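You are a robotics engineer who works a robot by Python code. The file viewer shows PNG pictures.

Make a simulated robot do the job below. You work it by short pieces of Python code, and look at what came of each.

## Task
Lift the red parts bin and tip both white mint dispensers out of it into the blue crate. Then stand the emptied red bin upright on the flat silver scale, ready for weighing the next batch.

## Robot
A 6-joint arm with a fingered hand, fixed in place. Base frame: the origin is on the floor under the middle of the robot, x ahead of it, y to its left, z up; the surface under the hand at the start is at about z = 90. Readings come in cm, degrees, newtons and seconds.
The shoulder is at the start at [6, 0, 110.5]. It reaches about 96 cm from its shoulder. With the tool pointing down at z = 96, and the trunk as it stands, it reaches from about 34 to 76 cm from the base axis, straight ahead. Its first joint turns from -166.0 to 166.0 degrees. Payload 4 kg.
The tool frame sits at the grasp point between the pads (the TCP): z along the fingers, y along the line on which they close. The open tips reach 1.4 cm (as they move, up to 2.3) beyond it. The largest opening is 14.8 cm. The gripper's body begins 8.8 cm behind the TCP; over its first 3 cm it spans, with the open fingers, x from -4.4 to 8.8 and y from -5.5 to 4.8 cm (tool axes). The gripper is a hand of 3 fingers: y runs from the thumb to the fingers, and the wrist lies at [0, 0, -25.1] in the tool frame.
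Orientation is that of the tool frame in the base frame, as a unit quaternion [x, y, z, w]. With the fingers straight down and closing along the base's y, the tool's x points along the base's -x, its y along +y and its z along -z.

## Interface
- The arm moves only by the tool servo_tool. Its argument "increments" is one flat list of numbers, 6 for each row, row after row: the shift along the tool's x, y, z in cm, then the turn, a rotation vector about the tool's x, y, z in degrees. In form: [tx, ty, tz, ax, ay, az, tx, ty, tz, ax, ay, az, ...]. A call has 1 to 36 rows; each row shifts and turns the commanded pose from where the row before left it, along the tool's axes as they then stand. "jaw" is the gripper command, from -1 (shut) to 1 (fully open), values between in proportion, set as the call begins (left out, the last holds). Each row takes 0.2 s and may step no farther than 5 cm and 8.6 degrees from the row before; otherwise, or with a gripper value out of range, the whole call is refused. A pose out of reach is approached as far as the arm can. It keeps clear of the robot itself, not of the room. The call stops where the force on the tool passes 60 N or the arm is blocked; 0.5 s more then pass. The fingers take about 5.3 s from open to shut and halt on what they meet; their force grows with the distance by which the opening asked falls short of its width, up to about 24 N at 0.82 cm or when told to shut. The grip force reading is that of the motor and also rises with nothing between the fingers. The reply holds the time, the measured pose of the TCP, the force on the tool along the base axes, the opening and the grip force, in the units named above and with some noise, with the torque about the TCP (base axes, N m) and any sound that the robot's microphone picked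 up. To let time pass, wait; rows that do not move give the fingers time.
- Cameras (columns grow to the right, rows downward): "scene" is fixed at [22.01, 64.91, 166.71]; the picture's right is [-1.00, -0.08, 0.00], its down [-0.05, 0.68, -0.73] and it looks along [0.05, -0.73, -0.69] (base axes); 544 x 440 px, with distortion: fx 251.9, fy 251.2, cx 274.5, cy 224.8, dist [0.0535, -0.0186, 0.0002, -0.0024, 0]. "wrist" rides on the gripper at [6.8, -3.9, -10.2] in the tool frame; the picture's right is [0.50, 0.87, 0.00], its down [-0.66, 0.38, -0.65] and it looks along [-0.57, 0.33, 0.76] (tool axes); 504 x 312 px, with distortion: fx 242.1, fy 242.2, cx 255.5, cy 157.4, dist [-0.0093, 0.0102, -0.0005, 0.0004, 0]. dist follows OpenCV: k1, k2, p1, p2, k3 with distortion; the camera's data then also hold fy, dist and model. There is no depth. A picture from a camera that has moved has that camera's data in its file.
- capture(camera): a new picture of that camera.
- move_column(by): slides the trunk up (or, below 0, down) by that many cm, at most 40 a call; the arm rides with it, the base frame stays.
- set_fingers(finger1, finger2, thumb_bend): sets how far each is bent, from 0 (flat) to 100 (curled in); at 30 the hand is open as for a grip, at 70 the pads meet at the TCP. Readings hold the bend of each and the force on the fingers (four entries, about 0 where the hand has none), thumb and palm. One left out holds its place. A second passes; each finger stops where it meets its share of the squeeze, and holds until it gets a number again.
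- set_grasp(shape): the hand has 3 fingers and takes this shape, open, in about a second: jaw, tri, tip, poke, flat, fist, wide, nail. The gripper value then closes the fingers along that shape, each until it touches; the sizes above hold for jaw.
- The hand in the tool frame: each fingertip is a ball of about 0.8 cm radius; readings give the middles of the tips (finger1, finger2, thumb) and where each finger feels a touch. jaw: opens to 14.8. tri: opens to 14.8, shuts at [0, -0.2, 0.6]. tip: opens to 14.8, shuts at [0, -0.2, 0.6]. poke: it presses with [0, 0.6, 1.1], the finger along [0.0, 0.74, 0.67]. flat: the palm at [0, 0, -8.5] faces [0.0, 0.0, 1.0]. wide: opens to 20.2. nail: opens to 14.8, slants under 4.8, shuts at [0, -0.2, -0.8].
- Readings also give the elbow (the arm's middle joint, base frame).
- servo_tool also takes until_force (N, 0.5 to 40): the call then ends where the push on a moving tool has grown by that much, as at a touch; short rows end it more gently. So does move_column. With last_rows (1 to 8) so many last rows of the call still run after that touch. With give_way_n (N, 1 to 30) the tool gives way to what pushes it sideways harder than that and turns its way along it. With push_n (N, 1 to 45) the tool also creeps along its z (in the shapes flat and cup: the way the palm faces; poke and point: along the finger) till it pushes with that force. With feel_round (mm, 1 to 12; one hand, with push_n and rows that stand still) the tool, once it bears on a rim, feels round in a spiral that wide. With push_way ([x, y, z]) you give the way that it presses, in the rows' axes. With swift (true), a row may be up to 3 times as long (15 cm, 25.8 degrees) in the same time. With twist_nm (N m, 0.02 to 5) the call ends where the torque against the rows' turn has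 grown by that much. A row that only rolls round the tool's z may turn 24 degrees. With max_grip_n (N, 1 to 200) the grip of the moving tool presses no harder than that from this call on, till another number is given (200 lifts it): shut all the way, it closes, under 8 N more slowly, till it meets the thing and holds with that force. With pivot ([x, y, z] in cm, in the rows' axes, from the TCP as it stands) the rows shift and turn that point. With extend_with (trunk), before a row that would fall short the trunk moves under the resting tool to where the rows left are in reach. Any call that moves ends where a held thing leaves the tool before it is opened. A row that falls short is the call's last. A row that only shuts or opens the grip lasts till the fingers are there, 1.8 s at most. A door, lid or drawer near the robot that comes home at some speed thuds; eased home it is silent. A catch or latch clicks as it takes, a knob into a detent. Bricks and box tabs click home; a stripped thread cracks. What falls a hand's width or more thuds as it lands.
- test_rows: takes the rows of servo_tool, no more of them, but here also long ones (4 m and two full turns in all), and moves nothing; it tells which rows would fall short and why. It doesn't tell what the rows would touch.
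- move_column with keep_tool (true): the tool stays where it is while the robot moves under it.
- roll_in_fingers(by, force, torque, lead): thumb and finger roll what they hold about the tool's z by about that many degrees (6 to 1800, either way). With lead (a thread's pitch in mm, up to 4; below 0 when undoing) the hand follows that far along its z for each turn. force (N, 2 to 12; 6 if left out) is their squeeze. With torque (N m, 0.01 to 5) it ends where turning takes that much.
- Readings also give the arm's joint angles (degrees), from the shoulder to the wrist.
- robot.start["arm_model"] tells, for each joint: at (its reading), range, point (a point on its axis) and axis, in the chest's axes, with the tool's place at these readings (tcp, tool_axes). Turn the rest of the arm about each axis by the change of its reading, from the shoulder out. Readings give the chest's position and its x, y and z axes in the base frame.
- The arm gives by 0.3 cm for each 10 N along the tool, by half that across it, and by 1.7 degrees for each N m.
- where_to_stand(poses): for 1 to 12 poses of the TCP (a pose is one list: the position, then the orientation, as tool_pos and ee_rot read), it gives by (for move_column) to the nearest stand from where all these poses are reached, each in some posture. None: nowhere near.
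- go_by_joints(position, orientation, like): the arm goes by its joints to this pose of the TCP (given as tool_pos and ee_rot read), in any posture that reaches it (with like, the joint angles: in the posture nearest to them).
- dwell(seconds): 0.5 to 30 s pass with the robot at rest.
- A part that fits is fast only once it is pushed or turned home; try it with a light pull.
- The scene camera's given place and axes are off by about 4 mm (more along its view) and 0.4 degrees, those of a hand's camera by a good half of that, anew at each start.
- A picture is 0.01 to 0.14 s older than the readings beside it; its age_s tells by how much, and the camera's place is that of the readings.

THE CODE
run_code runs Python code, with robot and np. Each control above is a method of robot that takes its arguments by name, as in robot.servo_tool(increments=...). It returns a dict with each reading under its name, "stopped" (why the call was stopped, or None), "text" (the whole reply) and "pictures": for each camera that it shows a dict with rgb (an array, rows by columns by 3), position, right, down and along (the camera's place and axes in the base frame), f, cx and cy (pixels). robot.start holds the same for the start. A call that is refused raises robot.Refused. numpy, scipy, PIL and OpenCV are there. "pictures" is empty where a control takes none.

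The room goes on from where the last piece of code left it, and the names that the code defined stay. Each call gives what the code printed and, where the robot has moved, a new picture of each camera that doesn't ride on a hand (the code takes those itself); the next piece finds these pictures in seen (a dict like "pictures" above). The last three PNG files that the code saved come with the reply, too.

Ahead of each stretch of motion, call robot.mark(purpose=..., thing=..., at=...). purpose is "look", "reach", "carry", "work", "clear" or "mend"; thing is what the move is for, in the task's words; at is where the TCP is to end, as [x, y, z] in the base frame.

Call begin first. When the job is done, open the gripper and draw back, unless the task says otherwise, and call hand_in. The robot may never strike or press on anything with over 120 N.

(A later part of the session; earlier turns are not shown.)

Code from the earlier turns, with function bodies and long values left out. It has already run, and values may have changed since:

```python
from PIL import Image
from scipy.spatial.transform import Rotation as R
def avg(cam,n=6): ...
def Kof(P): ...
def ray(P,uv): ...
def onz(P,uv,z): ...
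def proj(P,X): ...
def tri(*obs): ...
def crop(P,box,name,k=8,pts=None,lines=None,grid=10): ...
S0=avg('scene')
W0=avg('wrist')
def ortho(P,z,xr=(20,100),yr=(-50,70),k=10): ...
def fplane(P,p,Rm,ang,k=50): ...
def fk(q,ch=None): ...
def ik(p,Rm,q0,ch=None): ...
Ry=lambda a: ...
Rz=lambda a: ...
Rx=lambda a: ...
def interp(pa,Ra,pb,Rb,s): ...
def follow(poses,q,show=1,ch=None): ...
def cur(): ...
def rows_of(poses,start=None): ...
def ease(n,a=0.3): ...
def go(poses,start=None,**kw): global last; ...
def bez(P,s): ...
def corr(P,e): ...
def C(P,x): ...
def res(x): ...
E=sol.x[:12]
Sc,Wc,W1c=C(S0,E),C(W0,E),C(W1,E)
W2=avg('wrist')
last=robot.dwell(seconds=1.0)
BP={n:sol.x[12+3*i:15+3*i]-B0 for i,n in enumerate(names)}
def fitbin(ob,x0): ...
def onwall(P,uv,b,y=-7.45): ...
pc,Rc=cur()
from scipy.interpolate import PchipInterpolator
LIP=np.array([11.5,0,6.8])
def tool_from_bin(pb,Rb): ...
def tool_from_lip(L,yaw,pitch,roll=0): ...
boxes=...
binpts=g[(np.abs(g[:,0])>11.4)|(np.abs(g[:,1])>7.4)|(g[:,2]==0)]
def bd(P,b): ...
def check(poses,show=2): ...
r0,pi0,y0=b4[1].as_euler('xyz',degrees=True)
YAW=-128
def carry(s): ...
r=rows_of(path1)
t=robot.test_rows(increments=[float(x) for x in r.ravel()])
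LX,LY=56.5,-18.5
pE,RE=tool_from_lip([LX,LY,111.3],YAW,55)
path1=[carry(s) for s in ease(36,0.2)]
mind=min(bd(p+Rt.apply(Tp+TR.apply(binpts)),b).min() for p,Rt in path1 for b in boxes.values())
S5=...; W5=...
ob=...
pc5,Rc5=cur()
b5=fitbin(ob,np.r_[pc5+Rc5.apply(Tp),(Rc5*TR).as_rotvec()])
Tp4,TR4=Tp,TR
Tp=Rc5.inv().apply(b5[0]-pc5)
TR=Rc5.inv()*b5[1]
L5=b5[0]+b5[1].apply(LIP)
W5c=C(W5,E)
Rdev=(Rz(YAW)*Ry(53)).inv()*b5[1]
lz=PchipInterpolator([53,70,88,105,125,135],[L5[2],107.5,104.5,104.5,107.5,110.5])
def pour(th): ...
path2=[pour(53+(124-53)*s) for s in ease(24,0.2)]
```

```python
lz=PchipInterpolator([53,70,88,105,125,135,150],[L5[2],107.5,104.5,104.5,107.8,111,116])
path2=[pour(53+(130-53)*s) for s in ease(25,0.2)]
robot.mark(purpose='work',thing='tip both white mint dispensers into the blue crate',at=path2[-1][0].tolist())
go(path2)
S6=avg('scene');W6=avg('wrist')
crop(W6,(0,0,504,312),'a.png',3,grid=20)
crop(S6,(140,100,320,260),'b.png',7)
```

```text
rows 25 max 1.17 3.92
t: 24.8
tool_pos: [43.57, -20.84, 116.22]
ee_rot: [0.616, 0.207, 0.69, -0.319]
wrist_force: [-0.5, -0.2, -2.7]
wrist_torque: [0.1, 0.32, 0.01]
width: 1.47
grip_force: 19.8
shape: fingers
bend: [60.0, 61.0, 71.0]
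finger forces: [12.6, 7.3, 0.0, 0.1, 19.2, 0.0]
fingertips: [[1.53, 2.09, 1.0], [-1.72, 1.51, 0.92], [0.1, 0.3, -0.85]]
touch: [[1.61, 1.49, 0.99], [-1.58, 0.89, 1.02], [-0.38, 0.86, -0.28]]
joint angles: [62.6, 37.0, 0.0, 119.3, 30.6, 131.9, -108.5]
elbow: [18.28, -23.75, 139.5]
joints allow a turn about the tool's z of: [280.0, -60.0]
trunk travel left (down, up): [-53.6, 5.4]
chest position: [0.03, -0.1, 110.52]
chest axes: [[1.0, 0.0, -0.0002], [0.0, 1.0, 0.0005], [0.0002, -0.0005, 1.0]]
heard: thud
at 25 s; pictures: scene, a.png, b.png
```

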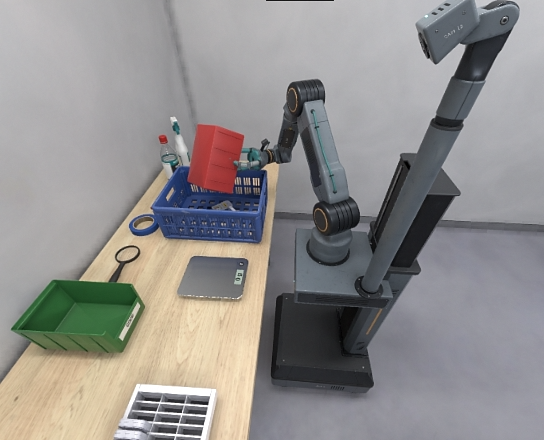

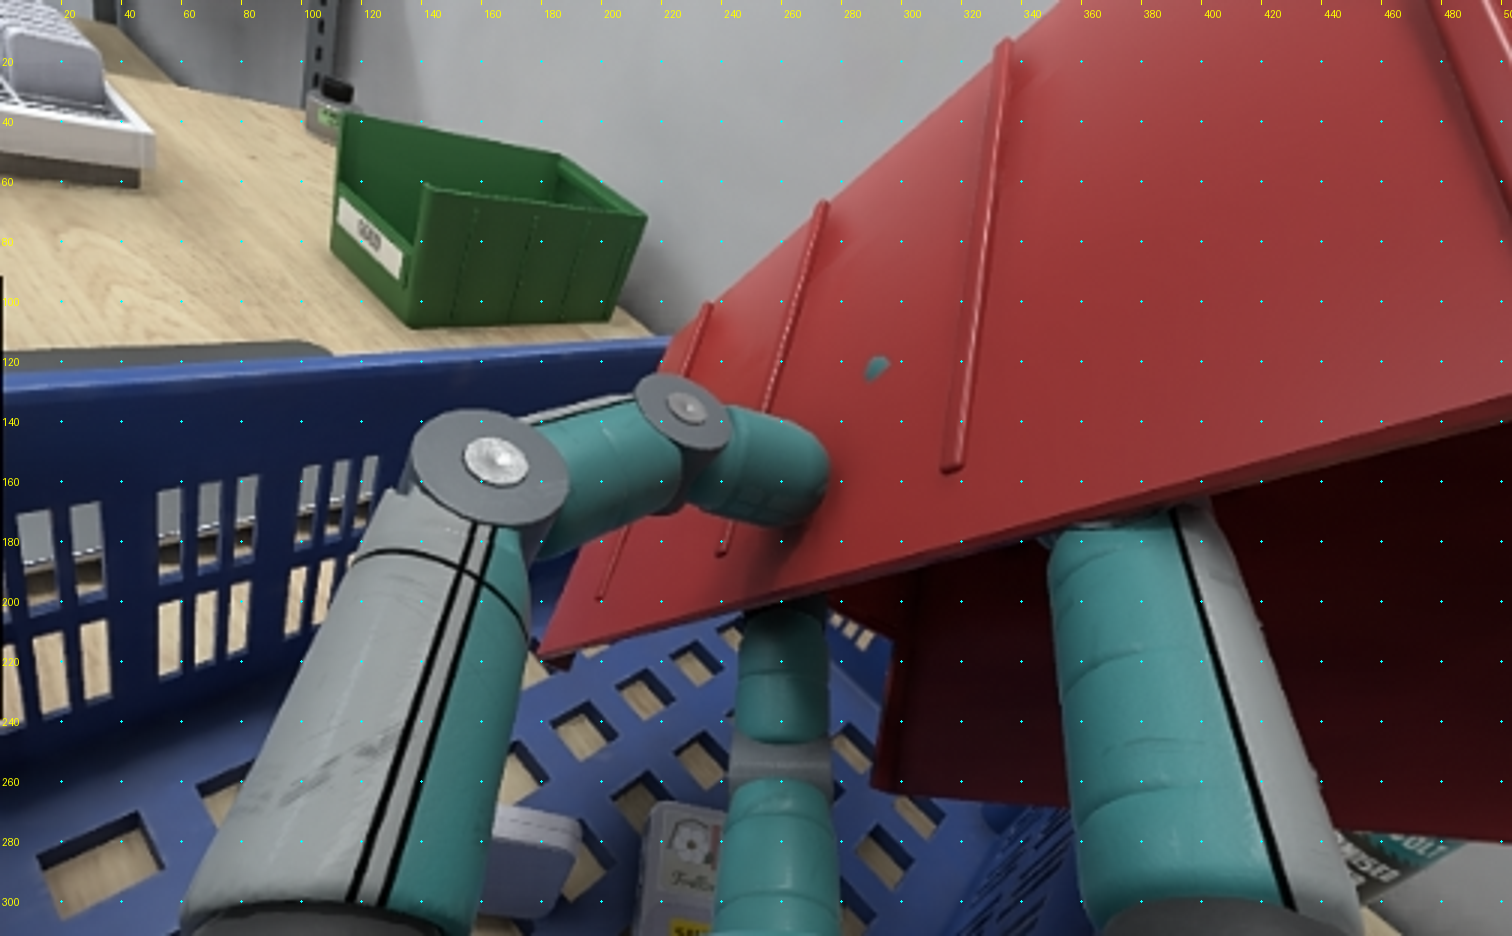

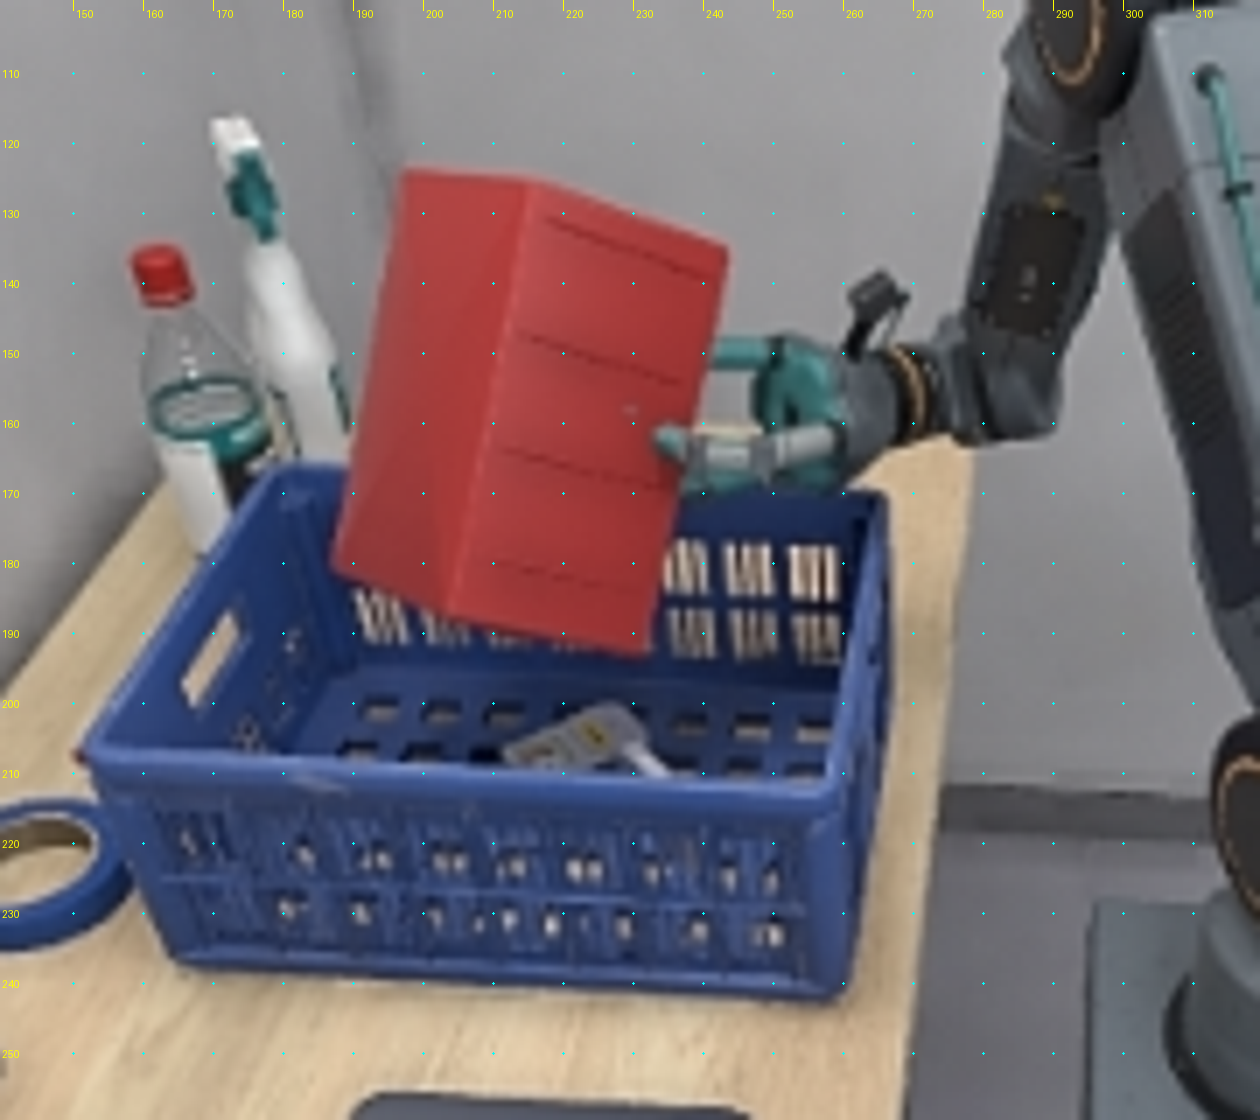

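```python
ob=[(S6,'btr',(243.7,134.7)),(S6,'ftr',(232.3,193)),(S6,'bbl',(197,123.3)),(S6,'bbr',(215,124.7)),(S6,'fbr',(204,187.7)),(S6,'fbl',(186.7,181)),(W6,'ftr',(178.3,218)),(W6,'ftl_in',(289.7,262)),(W6,'r1t',(199.3,199.3)),(W6,'r2t',(239.7,184.3)),(W6,'r3t',(316.7,157)),(W6,'r1b',(236,100.3)),(W6,'r2b',(274,66.3))]
pc6,Rc6=cur()
b6=fitbin(ob,np.r_[pc6+Rc6.apply(Tp),(Rc6*TR).as_rotvec()])
Tp5,TR5=Tp,TR
Tp6=Rc6.inv().apply(b6[0]-pc6);TR6=Rc6.inv()*b6[1]
print('tips in bin',TR6.inv().apply(np.array(last['fingertips'])-Tp6).round(2))
print('change',np.degrees((TR5.inv()*TR6).as_rotvec()).round(1))
print('tool axes in bin',TR6.inv().as_matrix().round(2))
print('dispensers',onz(C(W6,E),(230,295),92),onz(C(W6,E),(170,290),93))
# expected seat once upright again: as after the lift, with the slip about the wall's normal kept
TRu=TR4*Ry(-3)*Rx(1);piv=np.array([0.1,0.9,-0.3]);Tpu=piv-TRu.apply(TR6.inv().apply(piv-Tp6))
BT=np.array([50.0,14.2,92.0])
Rend=TRu.inv();pend=BT+[0,0,14]-Rend.apply(Tpu);print(pend,Rend.as_matrix().round(2))
e6=(Rz(YAW)*Ry(130)).inv()*Rc6*TRu
def back(s):
    sm=lambda a:(lambda t:t*t*(3-2*t))(np.clip(a,0,1))
    th=130*(1-np.clip(s/0.72,0,1))**1.5
    u=np.clip((s-0.25)/0.75,0,1);yw=YAW*(1-(0.55*sm(u)+0.45*(u*u*(2-u))))
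    Rb=Rz(yw)*Ry(th)*R.from_rotvec(e6.as_rotvec()*(1-sm(s/.5)))
    return bez([pc6,[49,-16,129],[53,-7,128],[53,3,129],[50.5,7,127],pend],s),Rb*TRu.inv()
path3=[back(s) for s in ease(36,0.12)]
for Tp,TR in ((Tp6,TR6),(Tpu,TRu)):
    check(path3,3)
r=rows_of(path3);print(np.linalg.norm(r[:,3:],axis=1).round(1))
print('descent');check(path3+[(pend-[0,0,d],Rend) for d in range(1,15)],2)
```

```text
rms 0.97 pos [ 56.22 -20.96 119.19] rpy [-152.9   55.    69.7]
tips in bin [[-1.36 -6.4   8.46]
 [ 1.66 -6.44  9.79]
 [-0.48 -7.97 10.79]]
change [12.9 -7.5 -8.9]
tool axes in bin [[-0.91 -0.16  0.38]
 [-0.16  0.99  0.02]
 [-0.38 -0.04 -0.92]]
dispensers [ 52.69945075 -22.37351073  92.        ] [ 46.67624277 -17.58166538  93.        ]
[ 49.82488347   5.98415836 115.87399251] [[-0.86  0.05  0.51]
 [ 0.14  0.98  0.14]
 [-0.49  0.2  -0.85]]
0 [ 43.7 -20.8 116.5] [  63.   36.  120.   31.  131. -107.] e 0.0 dq 1.0 bin 2.2 crate-y hand 2.7 crate-x
3 [ 45.1 -19.3 119.5] [ 60.  25. 118.  38. 114. -87.] e 0.0 dq 9.0 bin 3.3 crate-y hand 9.1 crate-x
6 [ 47.3 -16.3 123.3] [ 51.  11. 110.  35.  93. -55.] e 0.0 dq 10.0 bin 3.9 crate-y hand 15.4 crate-y
9 [ 49.1 -12.8 125.6] [ 36.   5. 100.  17.  82. -25.] e 0.0 dq 10.0 bin 6.6 crate+y hand 21.3 crate+y
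12 [ 50.4  -9.2 126.9] [20.  6. 88. -9. 87. -6.] e 0.0 dq 9.0 bin 7.6 crate+y hand 22.5 crate+y
15 [ 51.3  -5.5 127.5] [  6.  10.  80. -31.  98.  -7.] e 0.0 dq 7.0 bin 9.0 crate+y hand 23.0 crate+y
18 [ 51.7  -2.  127.5] [ -6.  11.  80. -45. 100. -14.] e 0.0 dq 4.0 bin 9.8 crate+y hand 22.9 crate+y
21 [ 51.7   1.1 126.9] [-14.   7.  89. -51.  88. -19.] e 0.0 dq 5.0 bin 10.2 crate+y hand 22.2 crate+y
24 [ 51.3   3.5 125.6] [-18.   1. 101. -47.  70. -26.] e 0.0 dq 6.0 bin 9.9 crate+y hand 20.7 crate+y
27 [ 50.8   5.2 123.4] [-14.  -3. 109. -33.  53. -46.] e 0.0 dq 8.0 bin 8.6 crate+y hand 18.5 crate+y
30 [ 50.2   6.  120.2] [ -9.  -4. 116. -14.  41. -73.] e 0.0 dq 9.0 bin 9.0 crate+y hand 15.3 crate+y
33 [ 49.9   6.  116.7] [ -5.  -2. 122.   1.  34. -94.] e 0.0 dq 5.0 bin 9.8 crate+y hand 11.7 crate+y
35 [ 49.8   6.  115.9] [ -5.  -2. 123.   4.  33. -97.] e 0.0 dq 1.0 bin 9.8 crate+y hand 10.9 crate+y
0 [ 43.7 -20.8 116.5] [  63.   36.  120.   31.  131. -107.] e 0.0 dq 1.0 bin 4.6 crate-y hand 2.7 crate-x
3 [ 45.1 -19.3 119.5] [ 60.  25. 118.  38. 114. -87.] e 0.0 dq 9.0 bin 5.2 crate-y hand 9.1 crate-x
6 [ 47.3 -16.3 123.3] [ 51.  11. 110.  35.  93. -55.] e 0.0 dq 10.0 bin 6.0 crate+y hand 15.4 crate-y
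9 [ 49.1 -12.8 125.6] [ 36.   5. 100.  17.  82. -25.] e 0.0 dq 10.0 bin 5.9 crate+y hand 21.3 crate+y
12 [ 50.4  -9.2 126.9] [20.  6. 88. -9. 87. -6.] e 0.0 dq 9.0 bin 6.5 crate+y hand 22.5 crate+y
15 [ 51.3  -5.5 127.5] [  6.  10.  80. -31.  98.  -7.] e 0.0 dq 7.0 bin 7.7 crate+y hand 23.0 crate+y
18 [ 51.7  -2.  127.5] [ -6.  11.  80. -45. 100. -14.] e 0.0 dq 4.0 bin 8.3 crate+x hand 22.9 crate+y
21 [ 51.7   1.1 126.9] [-14.   7.  89. -51.  88. -19.] e 0.0 dq 5.0 bin 8.8 crate+x hand 22.2 crate+y
24 [ 51.3   3.5 125.6] [-18.   1. 101. -47.  70. -26.] e 0.0 dq 6.0 bin 8.7 crate+y hand 20.7 crate+y
27 [ 50.8   5.2 123.4] [-14.  -3. 109. -33.  53. -46.] e 0.0 dq 8.0 bin 7.7 crate+y hand 18.5 crate+y
30 [ 50.2   6.  120.2] [ -9.  -4. 116. -14.  41. -73.] e 0.0 dq 9.0 bin 8.8 crate+y hand 15.3 crate+y
33 [ 49.9   6.  116.7] [ -5.  -2. 122.   1.  34. -94.] e 0.0 dq 5.0 bin 7.0 green hand 11.7 crate+y
35 [ 49.8   6.  115.9] [ -5.  -2. 123.   4.  33. -97.] e 0.0 dq 1.0 bin 6.7 green hand 10.9 crate+y
[1.  2.9 4.9 6.7 8.1 7.9 7.7 7.4 7.2 7.  6.8 6.6 6.7 6.8 7.  7.3 7.5 7.8
 8.  8.1 8.2 8.1 8.  7.8 7.5 7.3 7.  6.7 6.2 5.7 5.1 4.4 3.  1.8 0.9 0.3]
descent
0 [ 43.7 -20.8 116.5] [  63.   36.  120.   31.  131. -107.] e 0.0 dq 1.0 bin 4.6 crate-y hand 2.7 crate-x
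2 [ 44.4 -20.  118.2] [ 61.  30. 119.  36. 121. -96.] e 0.0 dq 7.0 bin 5.1 crate-y hand 6.2 crate-x
4 [ 45.9 -18.4 121. ] [ 58.  19. 115.  39. 106. -76.] e 0.0 dq 11.0 bin 5.5 crate-y hand 11.2 crate-y
6 [ 47.3 -16.3 123.3] [ 51.  11. 110.  35.  93. -55.] e 0.0 dq 10.0 bin 6.0 crate+y hand 15.4 crate-y
8 [ 48.6 -14.  125. ] [ 41.   6. 103.  24.  84. -35.] e 0.0 dq 10.0 bin 5.8 crate+y hand 19.5 crate-y
10 [ 49.6 -11.6 126.2] [ 31.   4.  96.   8.  82. -16.] e 0.0 dq 9.0 bin 6.0 crate+y hand 21.7 crate+y
12 [ 50.4  -9.2 126.9] [20.  6. 88. -9. 87. -6.] e 0.0 dq 9.0 bin 6.5 crate+y hand 22.5 crate+y
14 [ 51.   -6.7 127.4] [ 10.   9.  82. -25.  95.  -5.] e 0.0 dq 7.0 bin 7.2 crate+y hand 22.9 crate+y
16 [ 51.5  -4.3 127.6] [  2.  11.  79. -37. 100.  -9.] e 0.0 dq 6.0 bin 8.1 crate+y hand 23.1 crate+y
18 [ 51.7  -2.  127.5] [ -6.  11.  80. -45. 100. -14.] e 0.0 dq 4.0 bin 8.3 crate+x hand 22.9 crate+y
20 [5.170e+01 1.000e-01 1.271e+02] [-12.   9.  85. -50.  93. -18.] e 0.0 dq 4.0 bin 8.6 crate+x hand 22.5 crate+y
22 [ 51.6   1.9 126.5] [-16.   5.  93. -51.  82. -21.] e 0.0 dq 6.0 bin 9.0 crate+y hand 21.7 crate+y
24 [ 51.3   3.5 125.6] [-18.   1. 101. -47.  70. -26.] e 0.0 dq 6.0 bin 8.7 crate+y hand 20.7 crate+y
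26 [ 51.    4.7 124.2] [-16.  -2. 107. -38.  58. -39.] e 0.0 dq 7.0 bin 7.7 crate+y hand 19.3 crate+y
28 [ 50.6   5.6 122.5] [-13.  -4. 112. -27.  49. -55.] e 0.0 dq 8.0 bin 7.9 crate+y hand 17.5 crate+y
30 [ 50.2   6.  120.2] [ -9.  -4. 116. -14.  41. -73.] e 0.0 dq 9.0 bin 8.8 crate+y hand 15.3 crate+y
32 [ 50.    6.1 117.6] [ -6.  -3. 120.  -2.  36. -89.] e 0.0 dq 7.0 bin 7.6 green hand 12.7 crate+y
34 [ 49.8   6.  116.1] [ -5.  -2. 123.   3.  33. -96.] e 0.0 dq 3.0 bin 6.8 green hand 11.1 crate+y
36 [ 49.8   6.  114.9] [ -5.  -1. 124.   6.  30. -97.] e 0.0 dq 2.0 bin 6.3 green hand 10.0 crate+y
38 [ 49.8   6.  112.9] [ -5.   0. 127.   9.  26. -99.] e 0.0 dq 2.0 bin 5.8 green hand 8.1 crate+y
40 [ 49.8   6.  110.9] [  -5.    2.  129.   13.   22. -101.] e 0.0 dq 2.0 bin 5.8 green hand 6.3 crate+y
42 [ 49.8   6.  108.9] [  -5.    4.  131.   19.   17. -105.] e 0.0 dq 3.0 bin 5.8 green hand 4.6 crate+y
44 [ 49.8   6.  106.9] [  -5.    6.  133.   29.   13. -112.] e 0.0 dq 5.0 bin 5.0 scale hand 3.2 crate+y
46 [ 49.8   6.  104.9] [  -5.    8.  135.   46.    9. -128.] e 0.0 dq 10.0 bin 3.0 scale hand 2.4 crate+y
48 [ 49.8   6.  102.9] [  -5.   11.  136.   78.    7. -159.] e 0.0 dq 18.0 bin 1.0 scale hand 2.3 crate+y
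49 [ 49.8   6.  101.9] [  -5.   12.  137.   98.    7. -179.] e 0.0 dq 20.0 bin 0.0 scale hand 2.3 crate+y
at 25 s; pictures: none, as the robot has not moved
```

```python
t=robot.test_rows(increments=[float(x) for x in rows_of(path3).ravel()]);print(t['text'])
if 'every row is in reach' in t['text']:
    robot.mark(purpose='carry',thing='emptied red bin to the flat silver scale',at=pend.tolist())
    go(path3)
    S7=avg('scene');W7=avg('wrist')
    crop(W7,(0,0,504,312),'a.png',3,grid=20)
    crop(S7,(120,160,290,320),'b.png',7)
```

```text
every row is in reach
fingertips at the last pose, as now bent (base frame): [[49.4, 8.4, 114.7], [52.1, 7.4, 116.2], [49.6, 6.2, 116.8]]
rows 36 max 1.89 8.15
t: 32.4
tool_pos: [50.1, 6.05, 115.83]
ee_rot: [0.05, 0.96, 0.086, 0.263]
wrist_force: [0.4, 0.4, -2.6]
wrist_torque: [-0.23, 0.02, -0.01]
width: 1.21
grip_force: 19.4
shape: fingers
bend: [61.0, 60.0, 72.0]
finger forces: [9.1, 10.1, 0.0, 0.0, 19.3, 0.0]
fingertips: [[1.6, 1.35, 0.99], [-1.71, 1.74, 0.97], [0.1, 0.3, -0.85]]
touch: [[3.85, 1.72, -4.21], [-3.1, 1.66, -1.45], [0.52, 0.8, -0.18]]
joint angles: [-4.7, -1.8, 0.0, 122.5, 3.3, 32.5, -96.3]
elbow: [8.53, 0.07, 149.9]
joints allow a turn about the tool's z of: [270.0, -70.0]
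trunk travel left (down, up): [-53.6, 5.4]
chest position: [-0.09, -0.0, 110.5]
chest axes: [[1.0, 0.0, -0.0001], [0.0, 1.0, -0.0005], [0.0001, 0.0005, 1.0]]
at 32 s; pictures: scene, a.png, b.png
```

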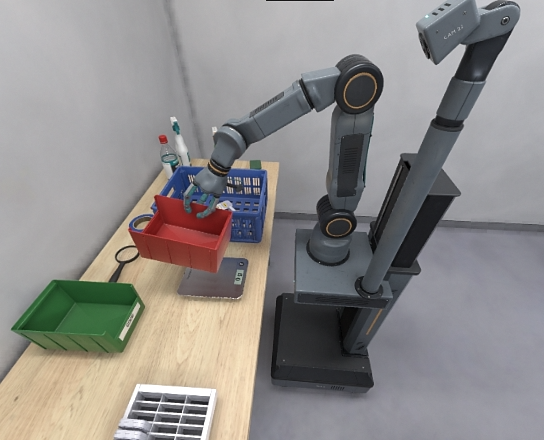

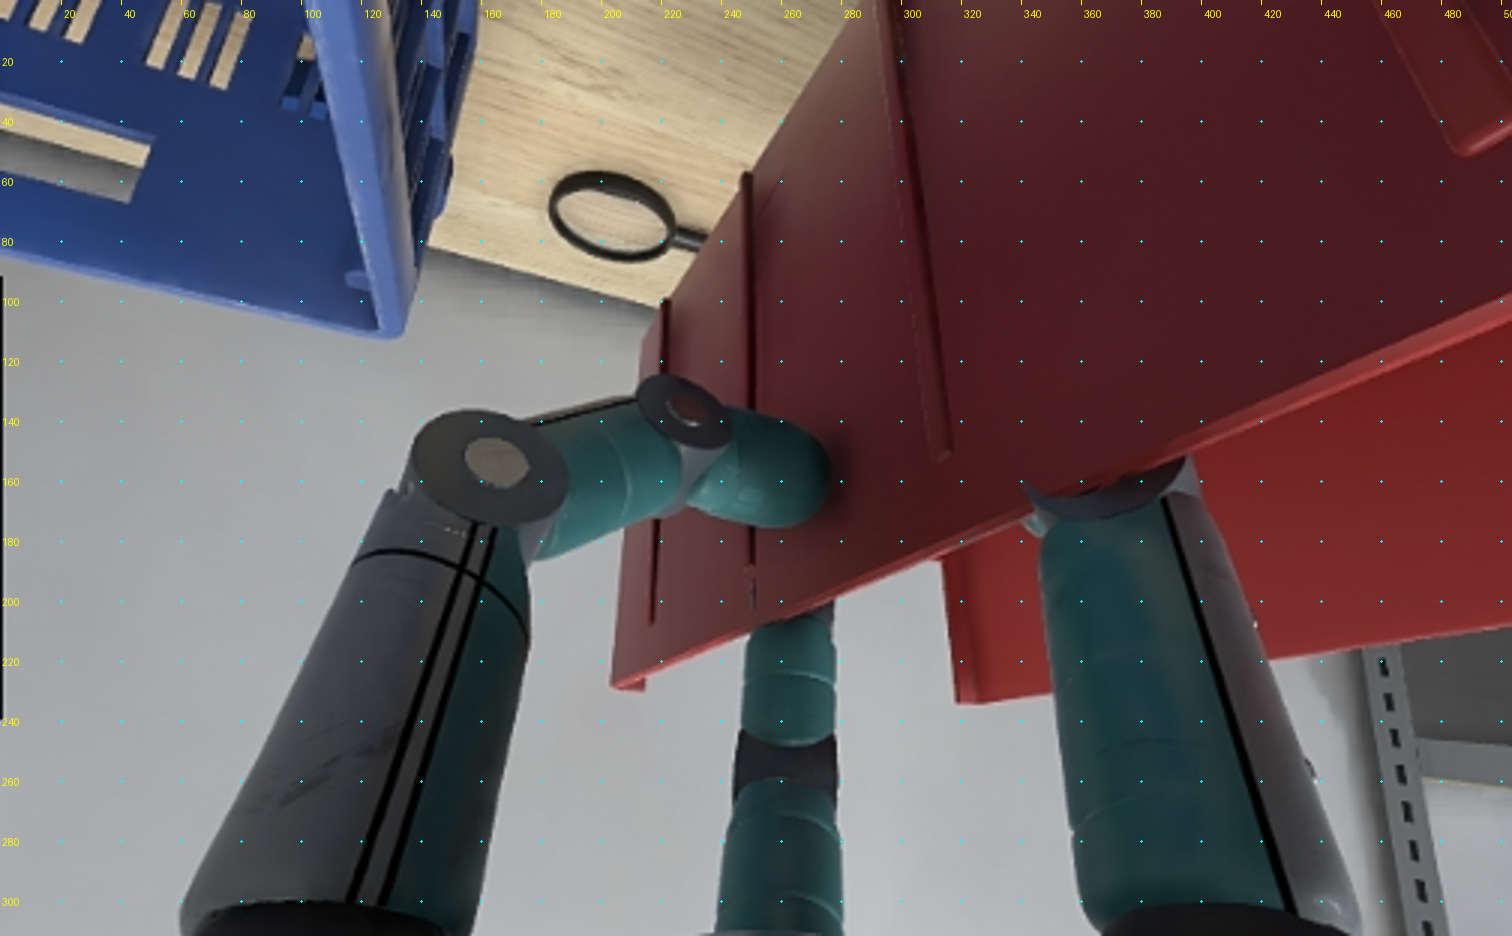

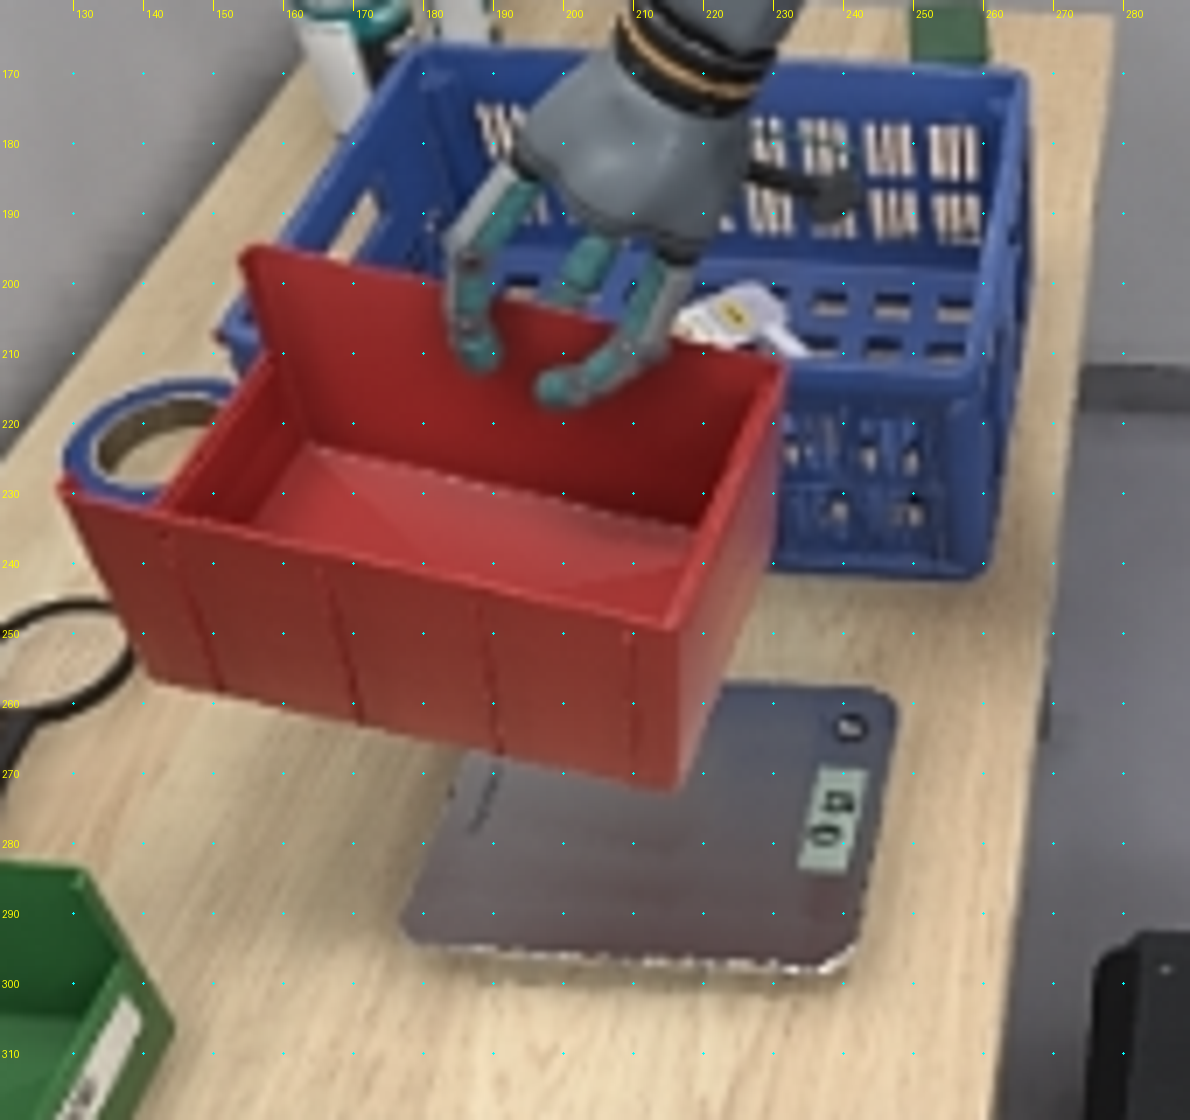

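```python
ob=[(S7,'btr',(232.3,210.7)),(S7,'btl',(216,249.5)),(S7,'ftr',(155,194.3)),(S7,'ftl',(127.7,229.7)),(S7,'bbl',(216.5,272.7)),(S7,'fbl',(141,256.7)),(W7,'ftr',(202.7,228.7)),(W7,'fbr',(213,113.5)),(W7,'ftl_in',(317.5,233.5)),(W7,'r1t',(216.5,207.7)),(W7,'r2t',(249,188)),(W7,'r3t',(313.5,152.7)),(W7,'r1b',(221.3,98.7)),(W7,'r2b',(248,56.7))]
pc7,Rc7=cur()
b7=fitbin(ob,np.r_[pc7+Rc7.apply(Tpu),(Rc7*TRu).as_rotvec()])
fitbin(ob[6:],np.r_[b7[0],b7[1].as_rotvec()])
Tp=Rc7.inv().apply(b7[0]-pc7);TR=Rc7.inv()*b7[1]
print('tips in bin',TR.inv().apply(np.array(last['fingertips'])-Tp).round(2))
print('tool axes in bin',TR.inv().as_matrix().round(2))
print('display',[onz(Sc,p,92).round(1) for p in [(236.7,268.7),(243.3,269.3),(240.5,284),(233.3,283.5)]],'button',[onz(Wc,p,92).round(1) for p in [(217,20.3),(221.5,12.5)]])
BT=np.array([50.3,14.2,92.0])
pT,RT=tool_from_bin(BT,R.identity());print(pT)
def down(s,pz):
    return bez([pc7,pT+[0,0,8],pT+[0,0,pz]],s),interp(pc7,Rc7,pT,RT,min(1,s*1.3))[1]
path4=[down(s,1.2) for s in ease(11)]
check(path4+[(pT,RT)],1)
```

```text
rms 0.87 pos [ 52.63  13.6  106.05] rpy [-2.8 -8.9 -4.5]
rms 0.49 pos [ 52.92  13.76 106.08] rpy [-2.2 -9.  -5.3]
tips in bin [[-1.52 -6.54  8.43]
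 [ 1.55 -6.46  9.71]
 [-0.8  -8.1  10.37]]
tool axes in bin [[-0.93  0.    0.36]
 [ 0.09  0.97  0.22]
 [-0.35  0.24 -0.9 ]]
display [array([39.1, 11. , 92. ]), array([36.7, 11.1, 92. ]), array([36.7, 17.3, 92. ]), array([39.1, 17.2, 92. ])] button [array([38.8,  8.5, 92. ]), array([37. ,  8.8, 92. ])]
[ 49.90108792   5.98845178 101.56828695]
0 [ 50.1   6.  115.6] [ -5.  -1. 123.   4.  32. -97.] e 0.0 dq 1.0 bin 7.1 green hand 10.7 crate+y
1 [ 50.1   6.  114.8] [ -4.  -1. 123.   6.  32. -99.] e 0.0 dq 2.0 bin 6.6 green hand 10.0 crate+y
2 [ 50.    6.  113.6] [  -4.    1.  124.    8.   31. -102.] e 0.0 dq 3.0 bin 5.8 green hand 8.8 crate+y
3 [ 50.    6.  111.9] [  -3.    3.  124.   12.   31. -106.] e 0.0 dq 4.0 bin 5.3 green hand 7.3 crate+y
4 [ 50.    6.  110.3] [  -2.    4.  125.   15.   30. -110.] e 0.0 dq 4.0 bin 5.3 green hand 5.7 crate+y
5 [ 49.9   6.  108.6] [  -2.    7.  126.   19.   29. -114.] e 0.0 dq 4.0 bin 5.4 green hand 4.3 crate+y
6 [ 49.9   6.  106.9] [  -1.    9.  126.   22.   29. -118.] e 0.0 dq 4.0 bin 5.1 scale hand 3.0 crate+y
7 [ 49.9   6.  105.2] [  -1.   11.  127.   26.   27. -122.] e 0.0 dq 4.0 bin 3.6 scale hand 2.2 crate+y
8 [ 49.9   6.  103.8] [  -1.   12.  128.   30.   25. -125.] e 0.0 dq 4.0 bin 2.3 scale hand 2.0 crate+y
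9 [ 49.9   6.  103. ] [  -1.   13.  129.   33.   24. -127.] e 0.0 dq 3.0 bin 1.5 scale hand 2.0 crate+y
10 [ 49.9   6.  102.8] [  -1.   13.  129.   34.   23. -128.] e 0.0 dq 1.0 bin 1.2 scale hand 2.0 crate+y
11 [ 49.9   6.  101.6] [  -1.   15.  130.   39.   21. -132.] e 0.0 dq 5.0 bin 0.0 scale hand 1.6 crate+y
at 32 s; pictures: none, as the robot has not moved
```

```python
W7c=C(W7,E)
print('crate corner',tri((W7c,(133,112)),(Sc,(152,206.5)),(Wc,(106.5,144.5))))
print('rim outer',[onz(W7c,p,106).round(1) for p in [(121,10),(130,50),(134,90)]])
BT=np.array([50.2,14.8,92.0])
pT,RT=tool_from_bin(BT,Rx(-0.5));print(pT)
path4=[down(s,1.3) for s in ease(12)]
robot.mark(purpose='carry',thing='emptied red bin onto the flat silver scale',at=pT.tolist())
go(path4)
S8=avg('scene');W8=avg('wrist')
crop(W8,(0,0,504,312),'a.png',3,grid=20)
p8,R8=cur()
crop(S8,(130,170,290,320),'b.png',7,pts=p8+R8.apply(Tp+TR.apply(np.array([BP[n] for n in ('btr','btl','ftr','ftl','bbl','fbl','bbr')]))))
```

```text
crate corner (array([ 70.64,  -2.9 , 107.39]), [0.14, 0.09, 0.19])
rim outer [array([ 55.5,  -3. , 106. ]), array([ 59.9,  -2.8, 106. ]), array([ 67.2,  -2.9, 106. ])]
[ 49.80108792   6.67226245 101.63958098]
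rows 12 max 1.55 1.58
t: 35.1
tool_pos: [49.71, 6.71, 102.91]
ee_rot: [0.024, 0.976, 0.117, 0.183]
wrist_force: [0.5, -0.7, -3.4]
wrist_torque: [-0.28, 0.0, 0.0]
width: 1.22
grip_force: 18.2
shape: fingers
bend: [61.0, 60.0, 72.0]
finger forces: [8.8, 9.3, 0.0, 0.0, 18.2, 0.1]
fingertips: [[1.6, 1.35, 0.99], [-1.71, 1.74, 0.97], [0.1, 0.3, -0.85]]
touch: [[3.89, 1.69, -4.19], [-3.22, 1.72, -1.56], [0.54, 0.84, -0.29]]
joint angles: [-1.9, 12.8, 0.0, 129.1, 32.2, 22.8, -125.0]
elbow: [18.53, 0.27, 148.0]
joints allow a turn about the tool's z of: [290.0, -50.0]
trunk travel left (down, up): [-53.6, 5.4]
chest position: [-0.06, -0.0, 110.5]
chest axes: [[1.0, 0.0, -0.0004], [0.0, 1.0, -0.0005], [0.0004, 0.0005, 1.0]]
at 35 s; pictures: scene, a.png, b.png
```

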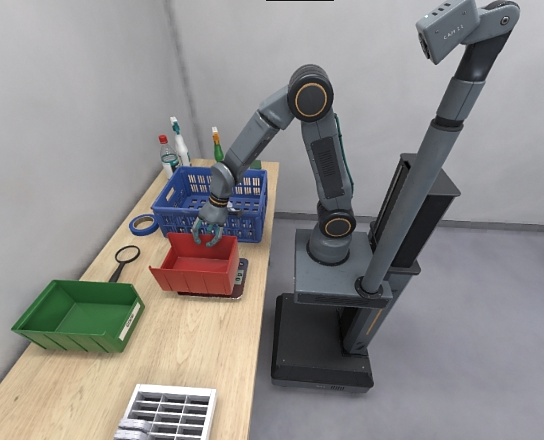

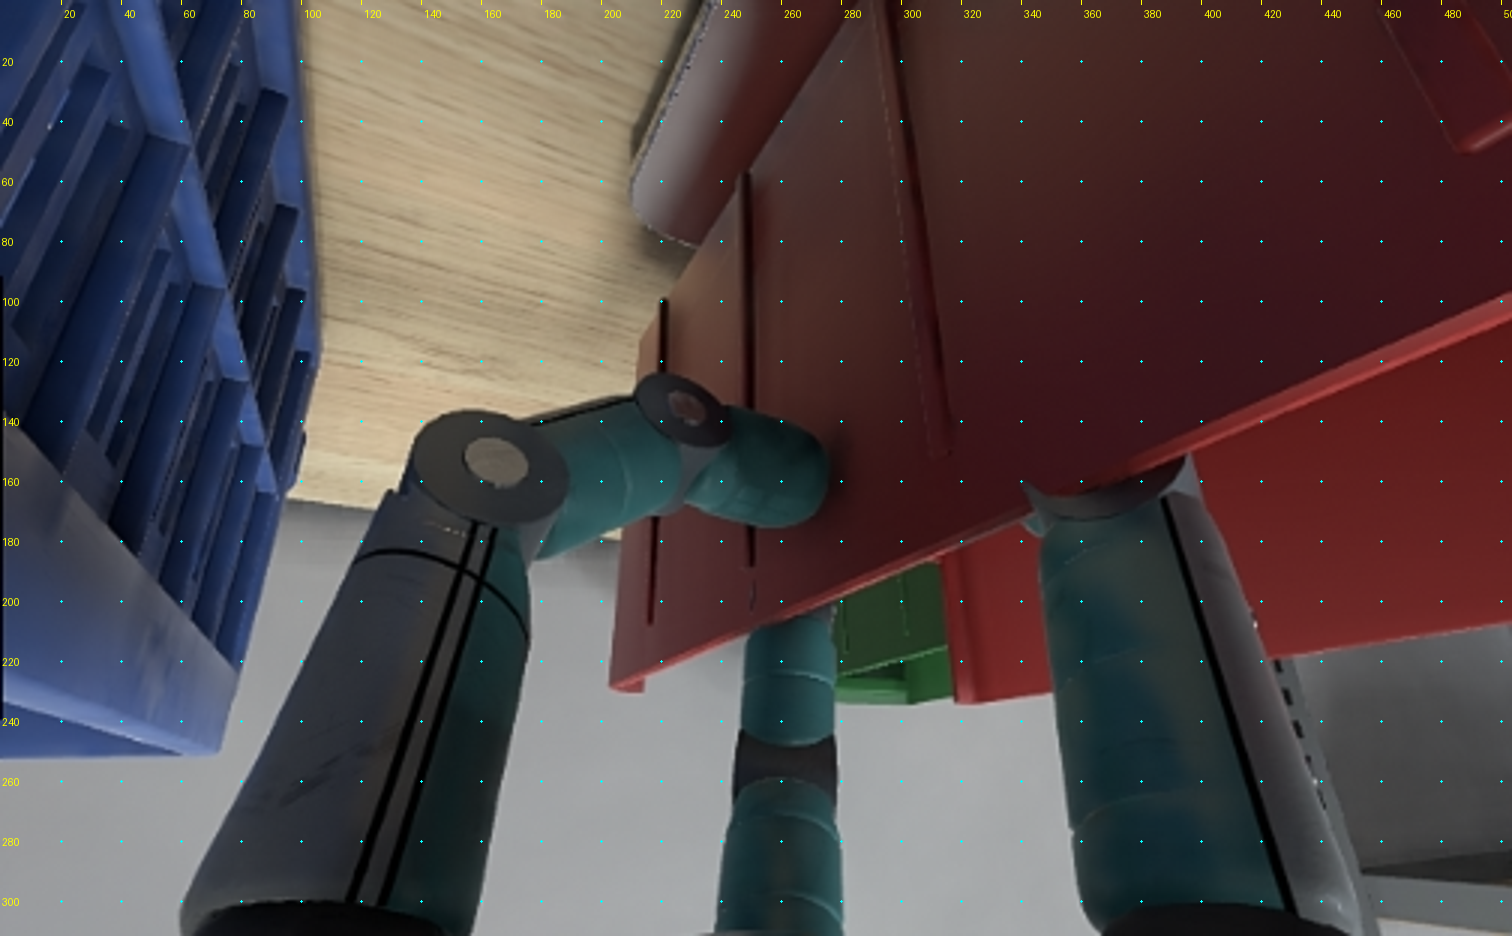

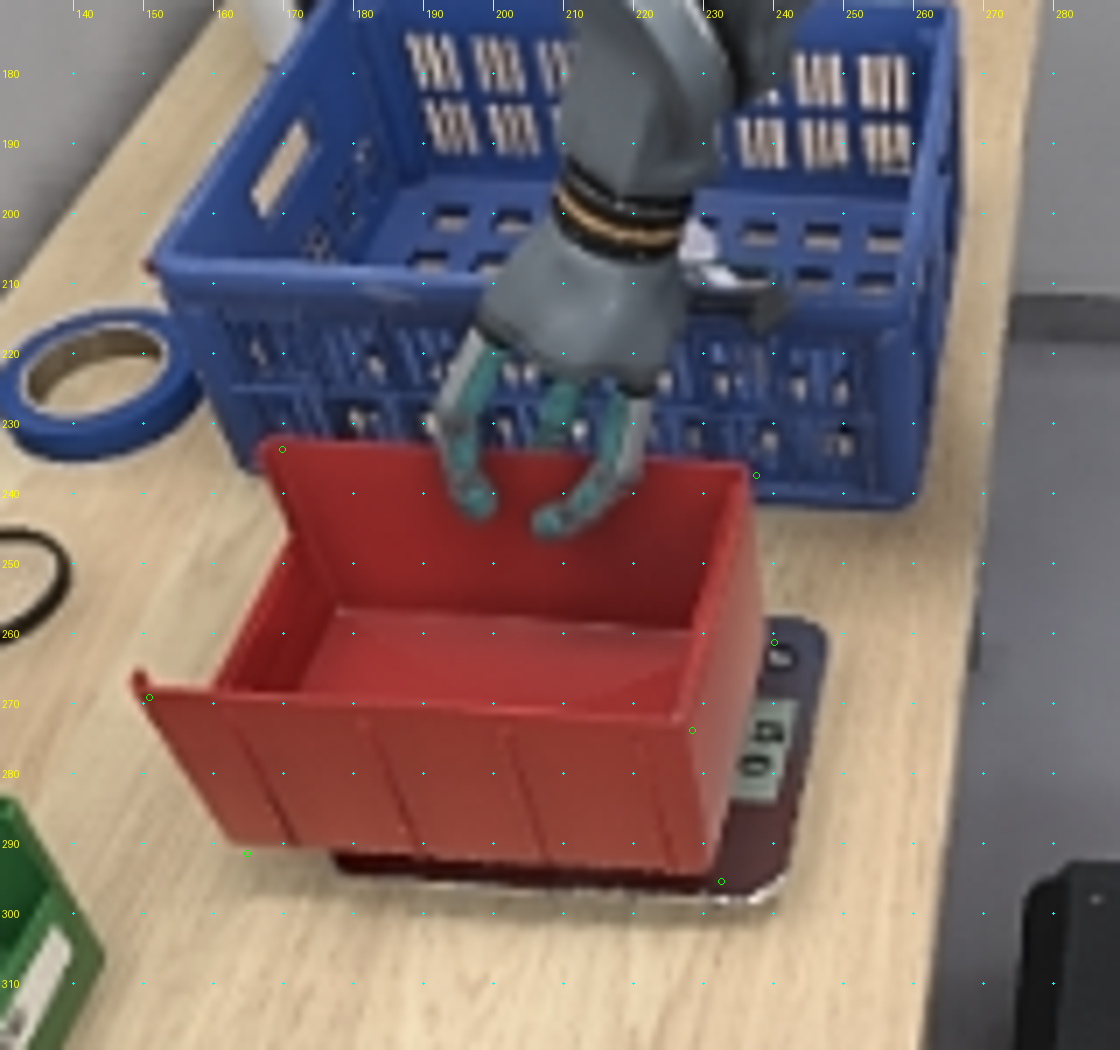

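```python
robot.mark(purpose='carry',thing='emptied red bin onto the flat silver scale',at=(p8-[0,0,1.5]).tolist())
go([(p8-[0,0,0.25*i],R8) for i in range(1,10)],until_force=3.0)
S9=avg('scene');W9=avg('wrist')
crop(W9,(0,0,504,312),'a.png',3,grid=20)
p9,R9=cur()
crop(C(S9,E),(130,170,290,320),'b.png',7,pts=BT+np.array([BP[n] for n in ('btr','btl','ftr','ftl','bbl','fbl','bbr')]))
```

```text
rows 9 max 0.25 0.0
t: 37.2
tool_pos: [49.67, 6.72, 101.5]
ee_rot: [0.025, 0.976, 0.117, 0.182]
wrist_force: [0.4, 0.0, -0.6]
wrist_torque: [-0.31, 0.06, -0.01]
width: 1.21
grip_force: 21.8
shape: fingers
bend: [61.0, 60.0, 73.0]
finger forces: [10.7, 10.9, 0.1, 0.1, 22.0, 0.0]
fingertips: [[1.6, 1.35, 0.99], [-1.71, 1.74, 0.97], [0.1, 0.3, -0.85]]
touch: [[3.92, 1.74, -4.27], [-3.11, 1.69, -1.49], [0.43, 0.93, -0.23]]
joint angles: [-1.8, 14.6, 0.0, 130.1, 37.9, 20.5, -129.8]
elbow: [19.6, 0.39, 147.42]
joints allow a turn about the tool's z of: [300.0, -40.0]
trunk travel left (down, up): [-53.6, 5.4]
chest position: [-0.07, -0.0, 110.5]
chest axes: [[1.0, 0.0, -0.0003], [0.0, 1.0, -0.0004], [0.0003, 0.0004, 1.0]]
heard: click
stopped in row 8: the force on the tool changed by as much as was asked; the commanded pose now lies on the row's line, as far along as the tool got
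at 37 s; pictures: scene, a.png, b.png
```

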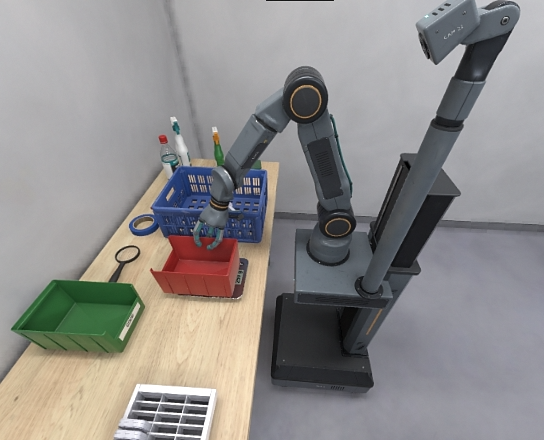

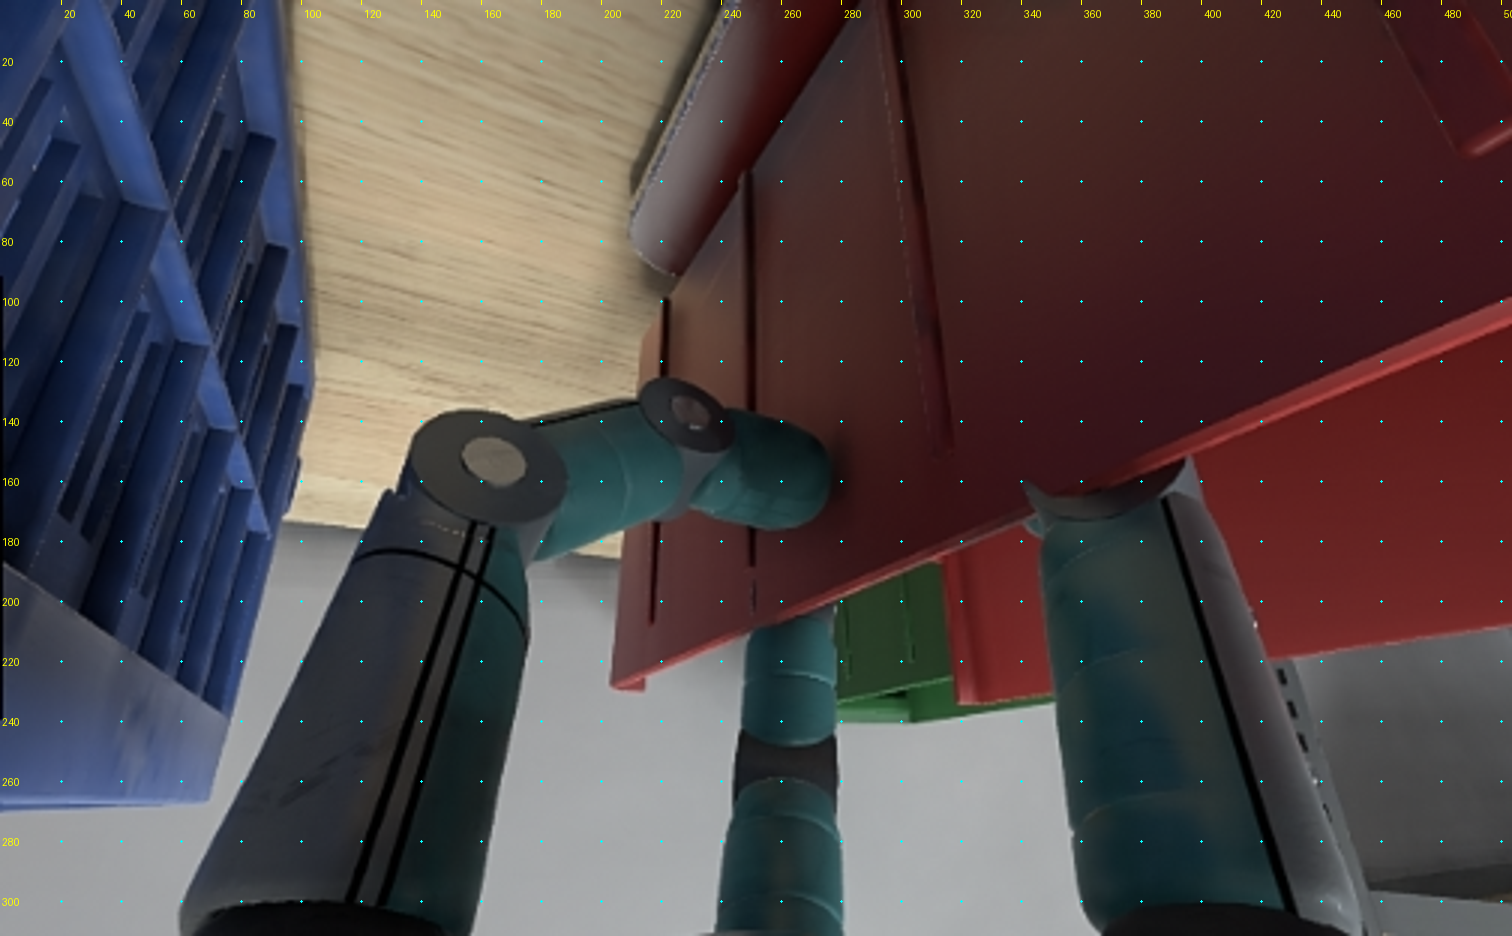

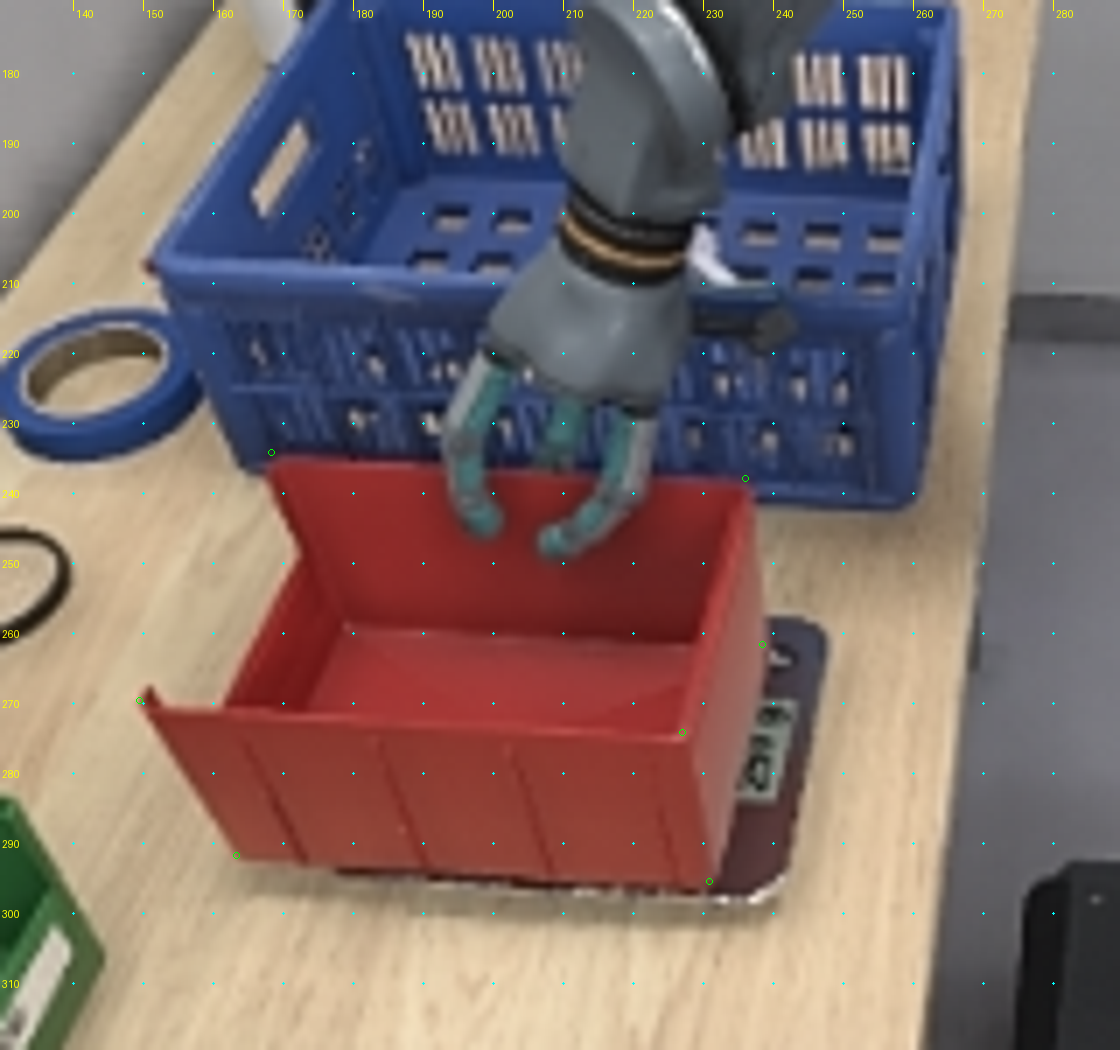

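```python
S9=avg('scene',20)
b9=(p9+R9.apply(Tp),R9*TR);print(b9[0],b9[1].as_euler('xyz',degrees=True))
ob=[(S9,'btr',(236.7,238.7)),(S9,'btl',(227.7,275.3)),(S9,'ftr',(168.8,235)),(S9,'ftl',(150,270.7)),(S9,'bbl',(231.3,296.8)),(S9,'fbl',(163.5,292.3)),(W9,'ftr',(202.7,228.9)),(W9,'fbr',(213,113.5)),(W9,'ftl_in',(318.3,233.8)),(W9,'r1t',(216.7,207.7)),(W9,'r2t',(249.3,188)),(W9,'r1b',(221.3,98.7)),(W9,'r2b',(248,56.3))]
b9=fitbin(ob,np.r_[b9[0],b9[1].as_rotvec()])
print({n:(b9[0]+b9[1].apply(BP[n])).round(2) for n in ('bbr','bbl','fbr','fbl')})
def z(P,box,k): return np.array(Image.fromarray(P['rgb'][box[1]:box[3],box[0]:box[2]]).resize(((box[2]-box[0])*k,(box[3]-box[1])*k),Image.LANCZOS))
box=(226,252,254,302)
Image.fromarray(np.hstack([z(P,box,14) for P in (S0,S7,S8,S9)])).save('a.png')
Image.fromarray(z(W0,(204,2,234,32),25)).save('b.png')
crop(W2,(0,0,170,90),'c.png',7)
```

```text
[50.04917494 14.89435956 91.89912284] [-0.21748174  0.22461025 -0.12543918]
rms 0.61 pos [50.19 14.89 91.72] rpy [ 0.2 -0.4 -0.1]
{'bbr': array([39.03,  7.88, 91.62]), 'bbl': array([39.05, 21.88, 91.68]), 'fbr': array([61.33,  7.85, 91.77]), 'fbl': array([61.35, 21.85, 91.83])}
at 37 s; pictures: a.png, b.png, c.png
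```

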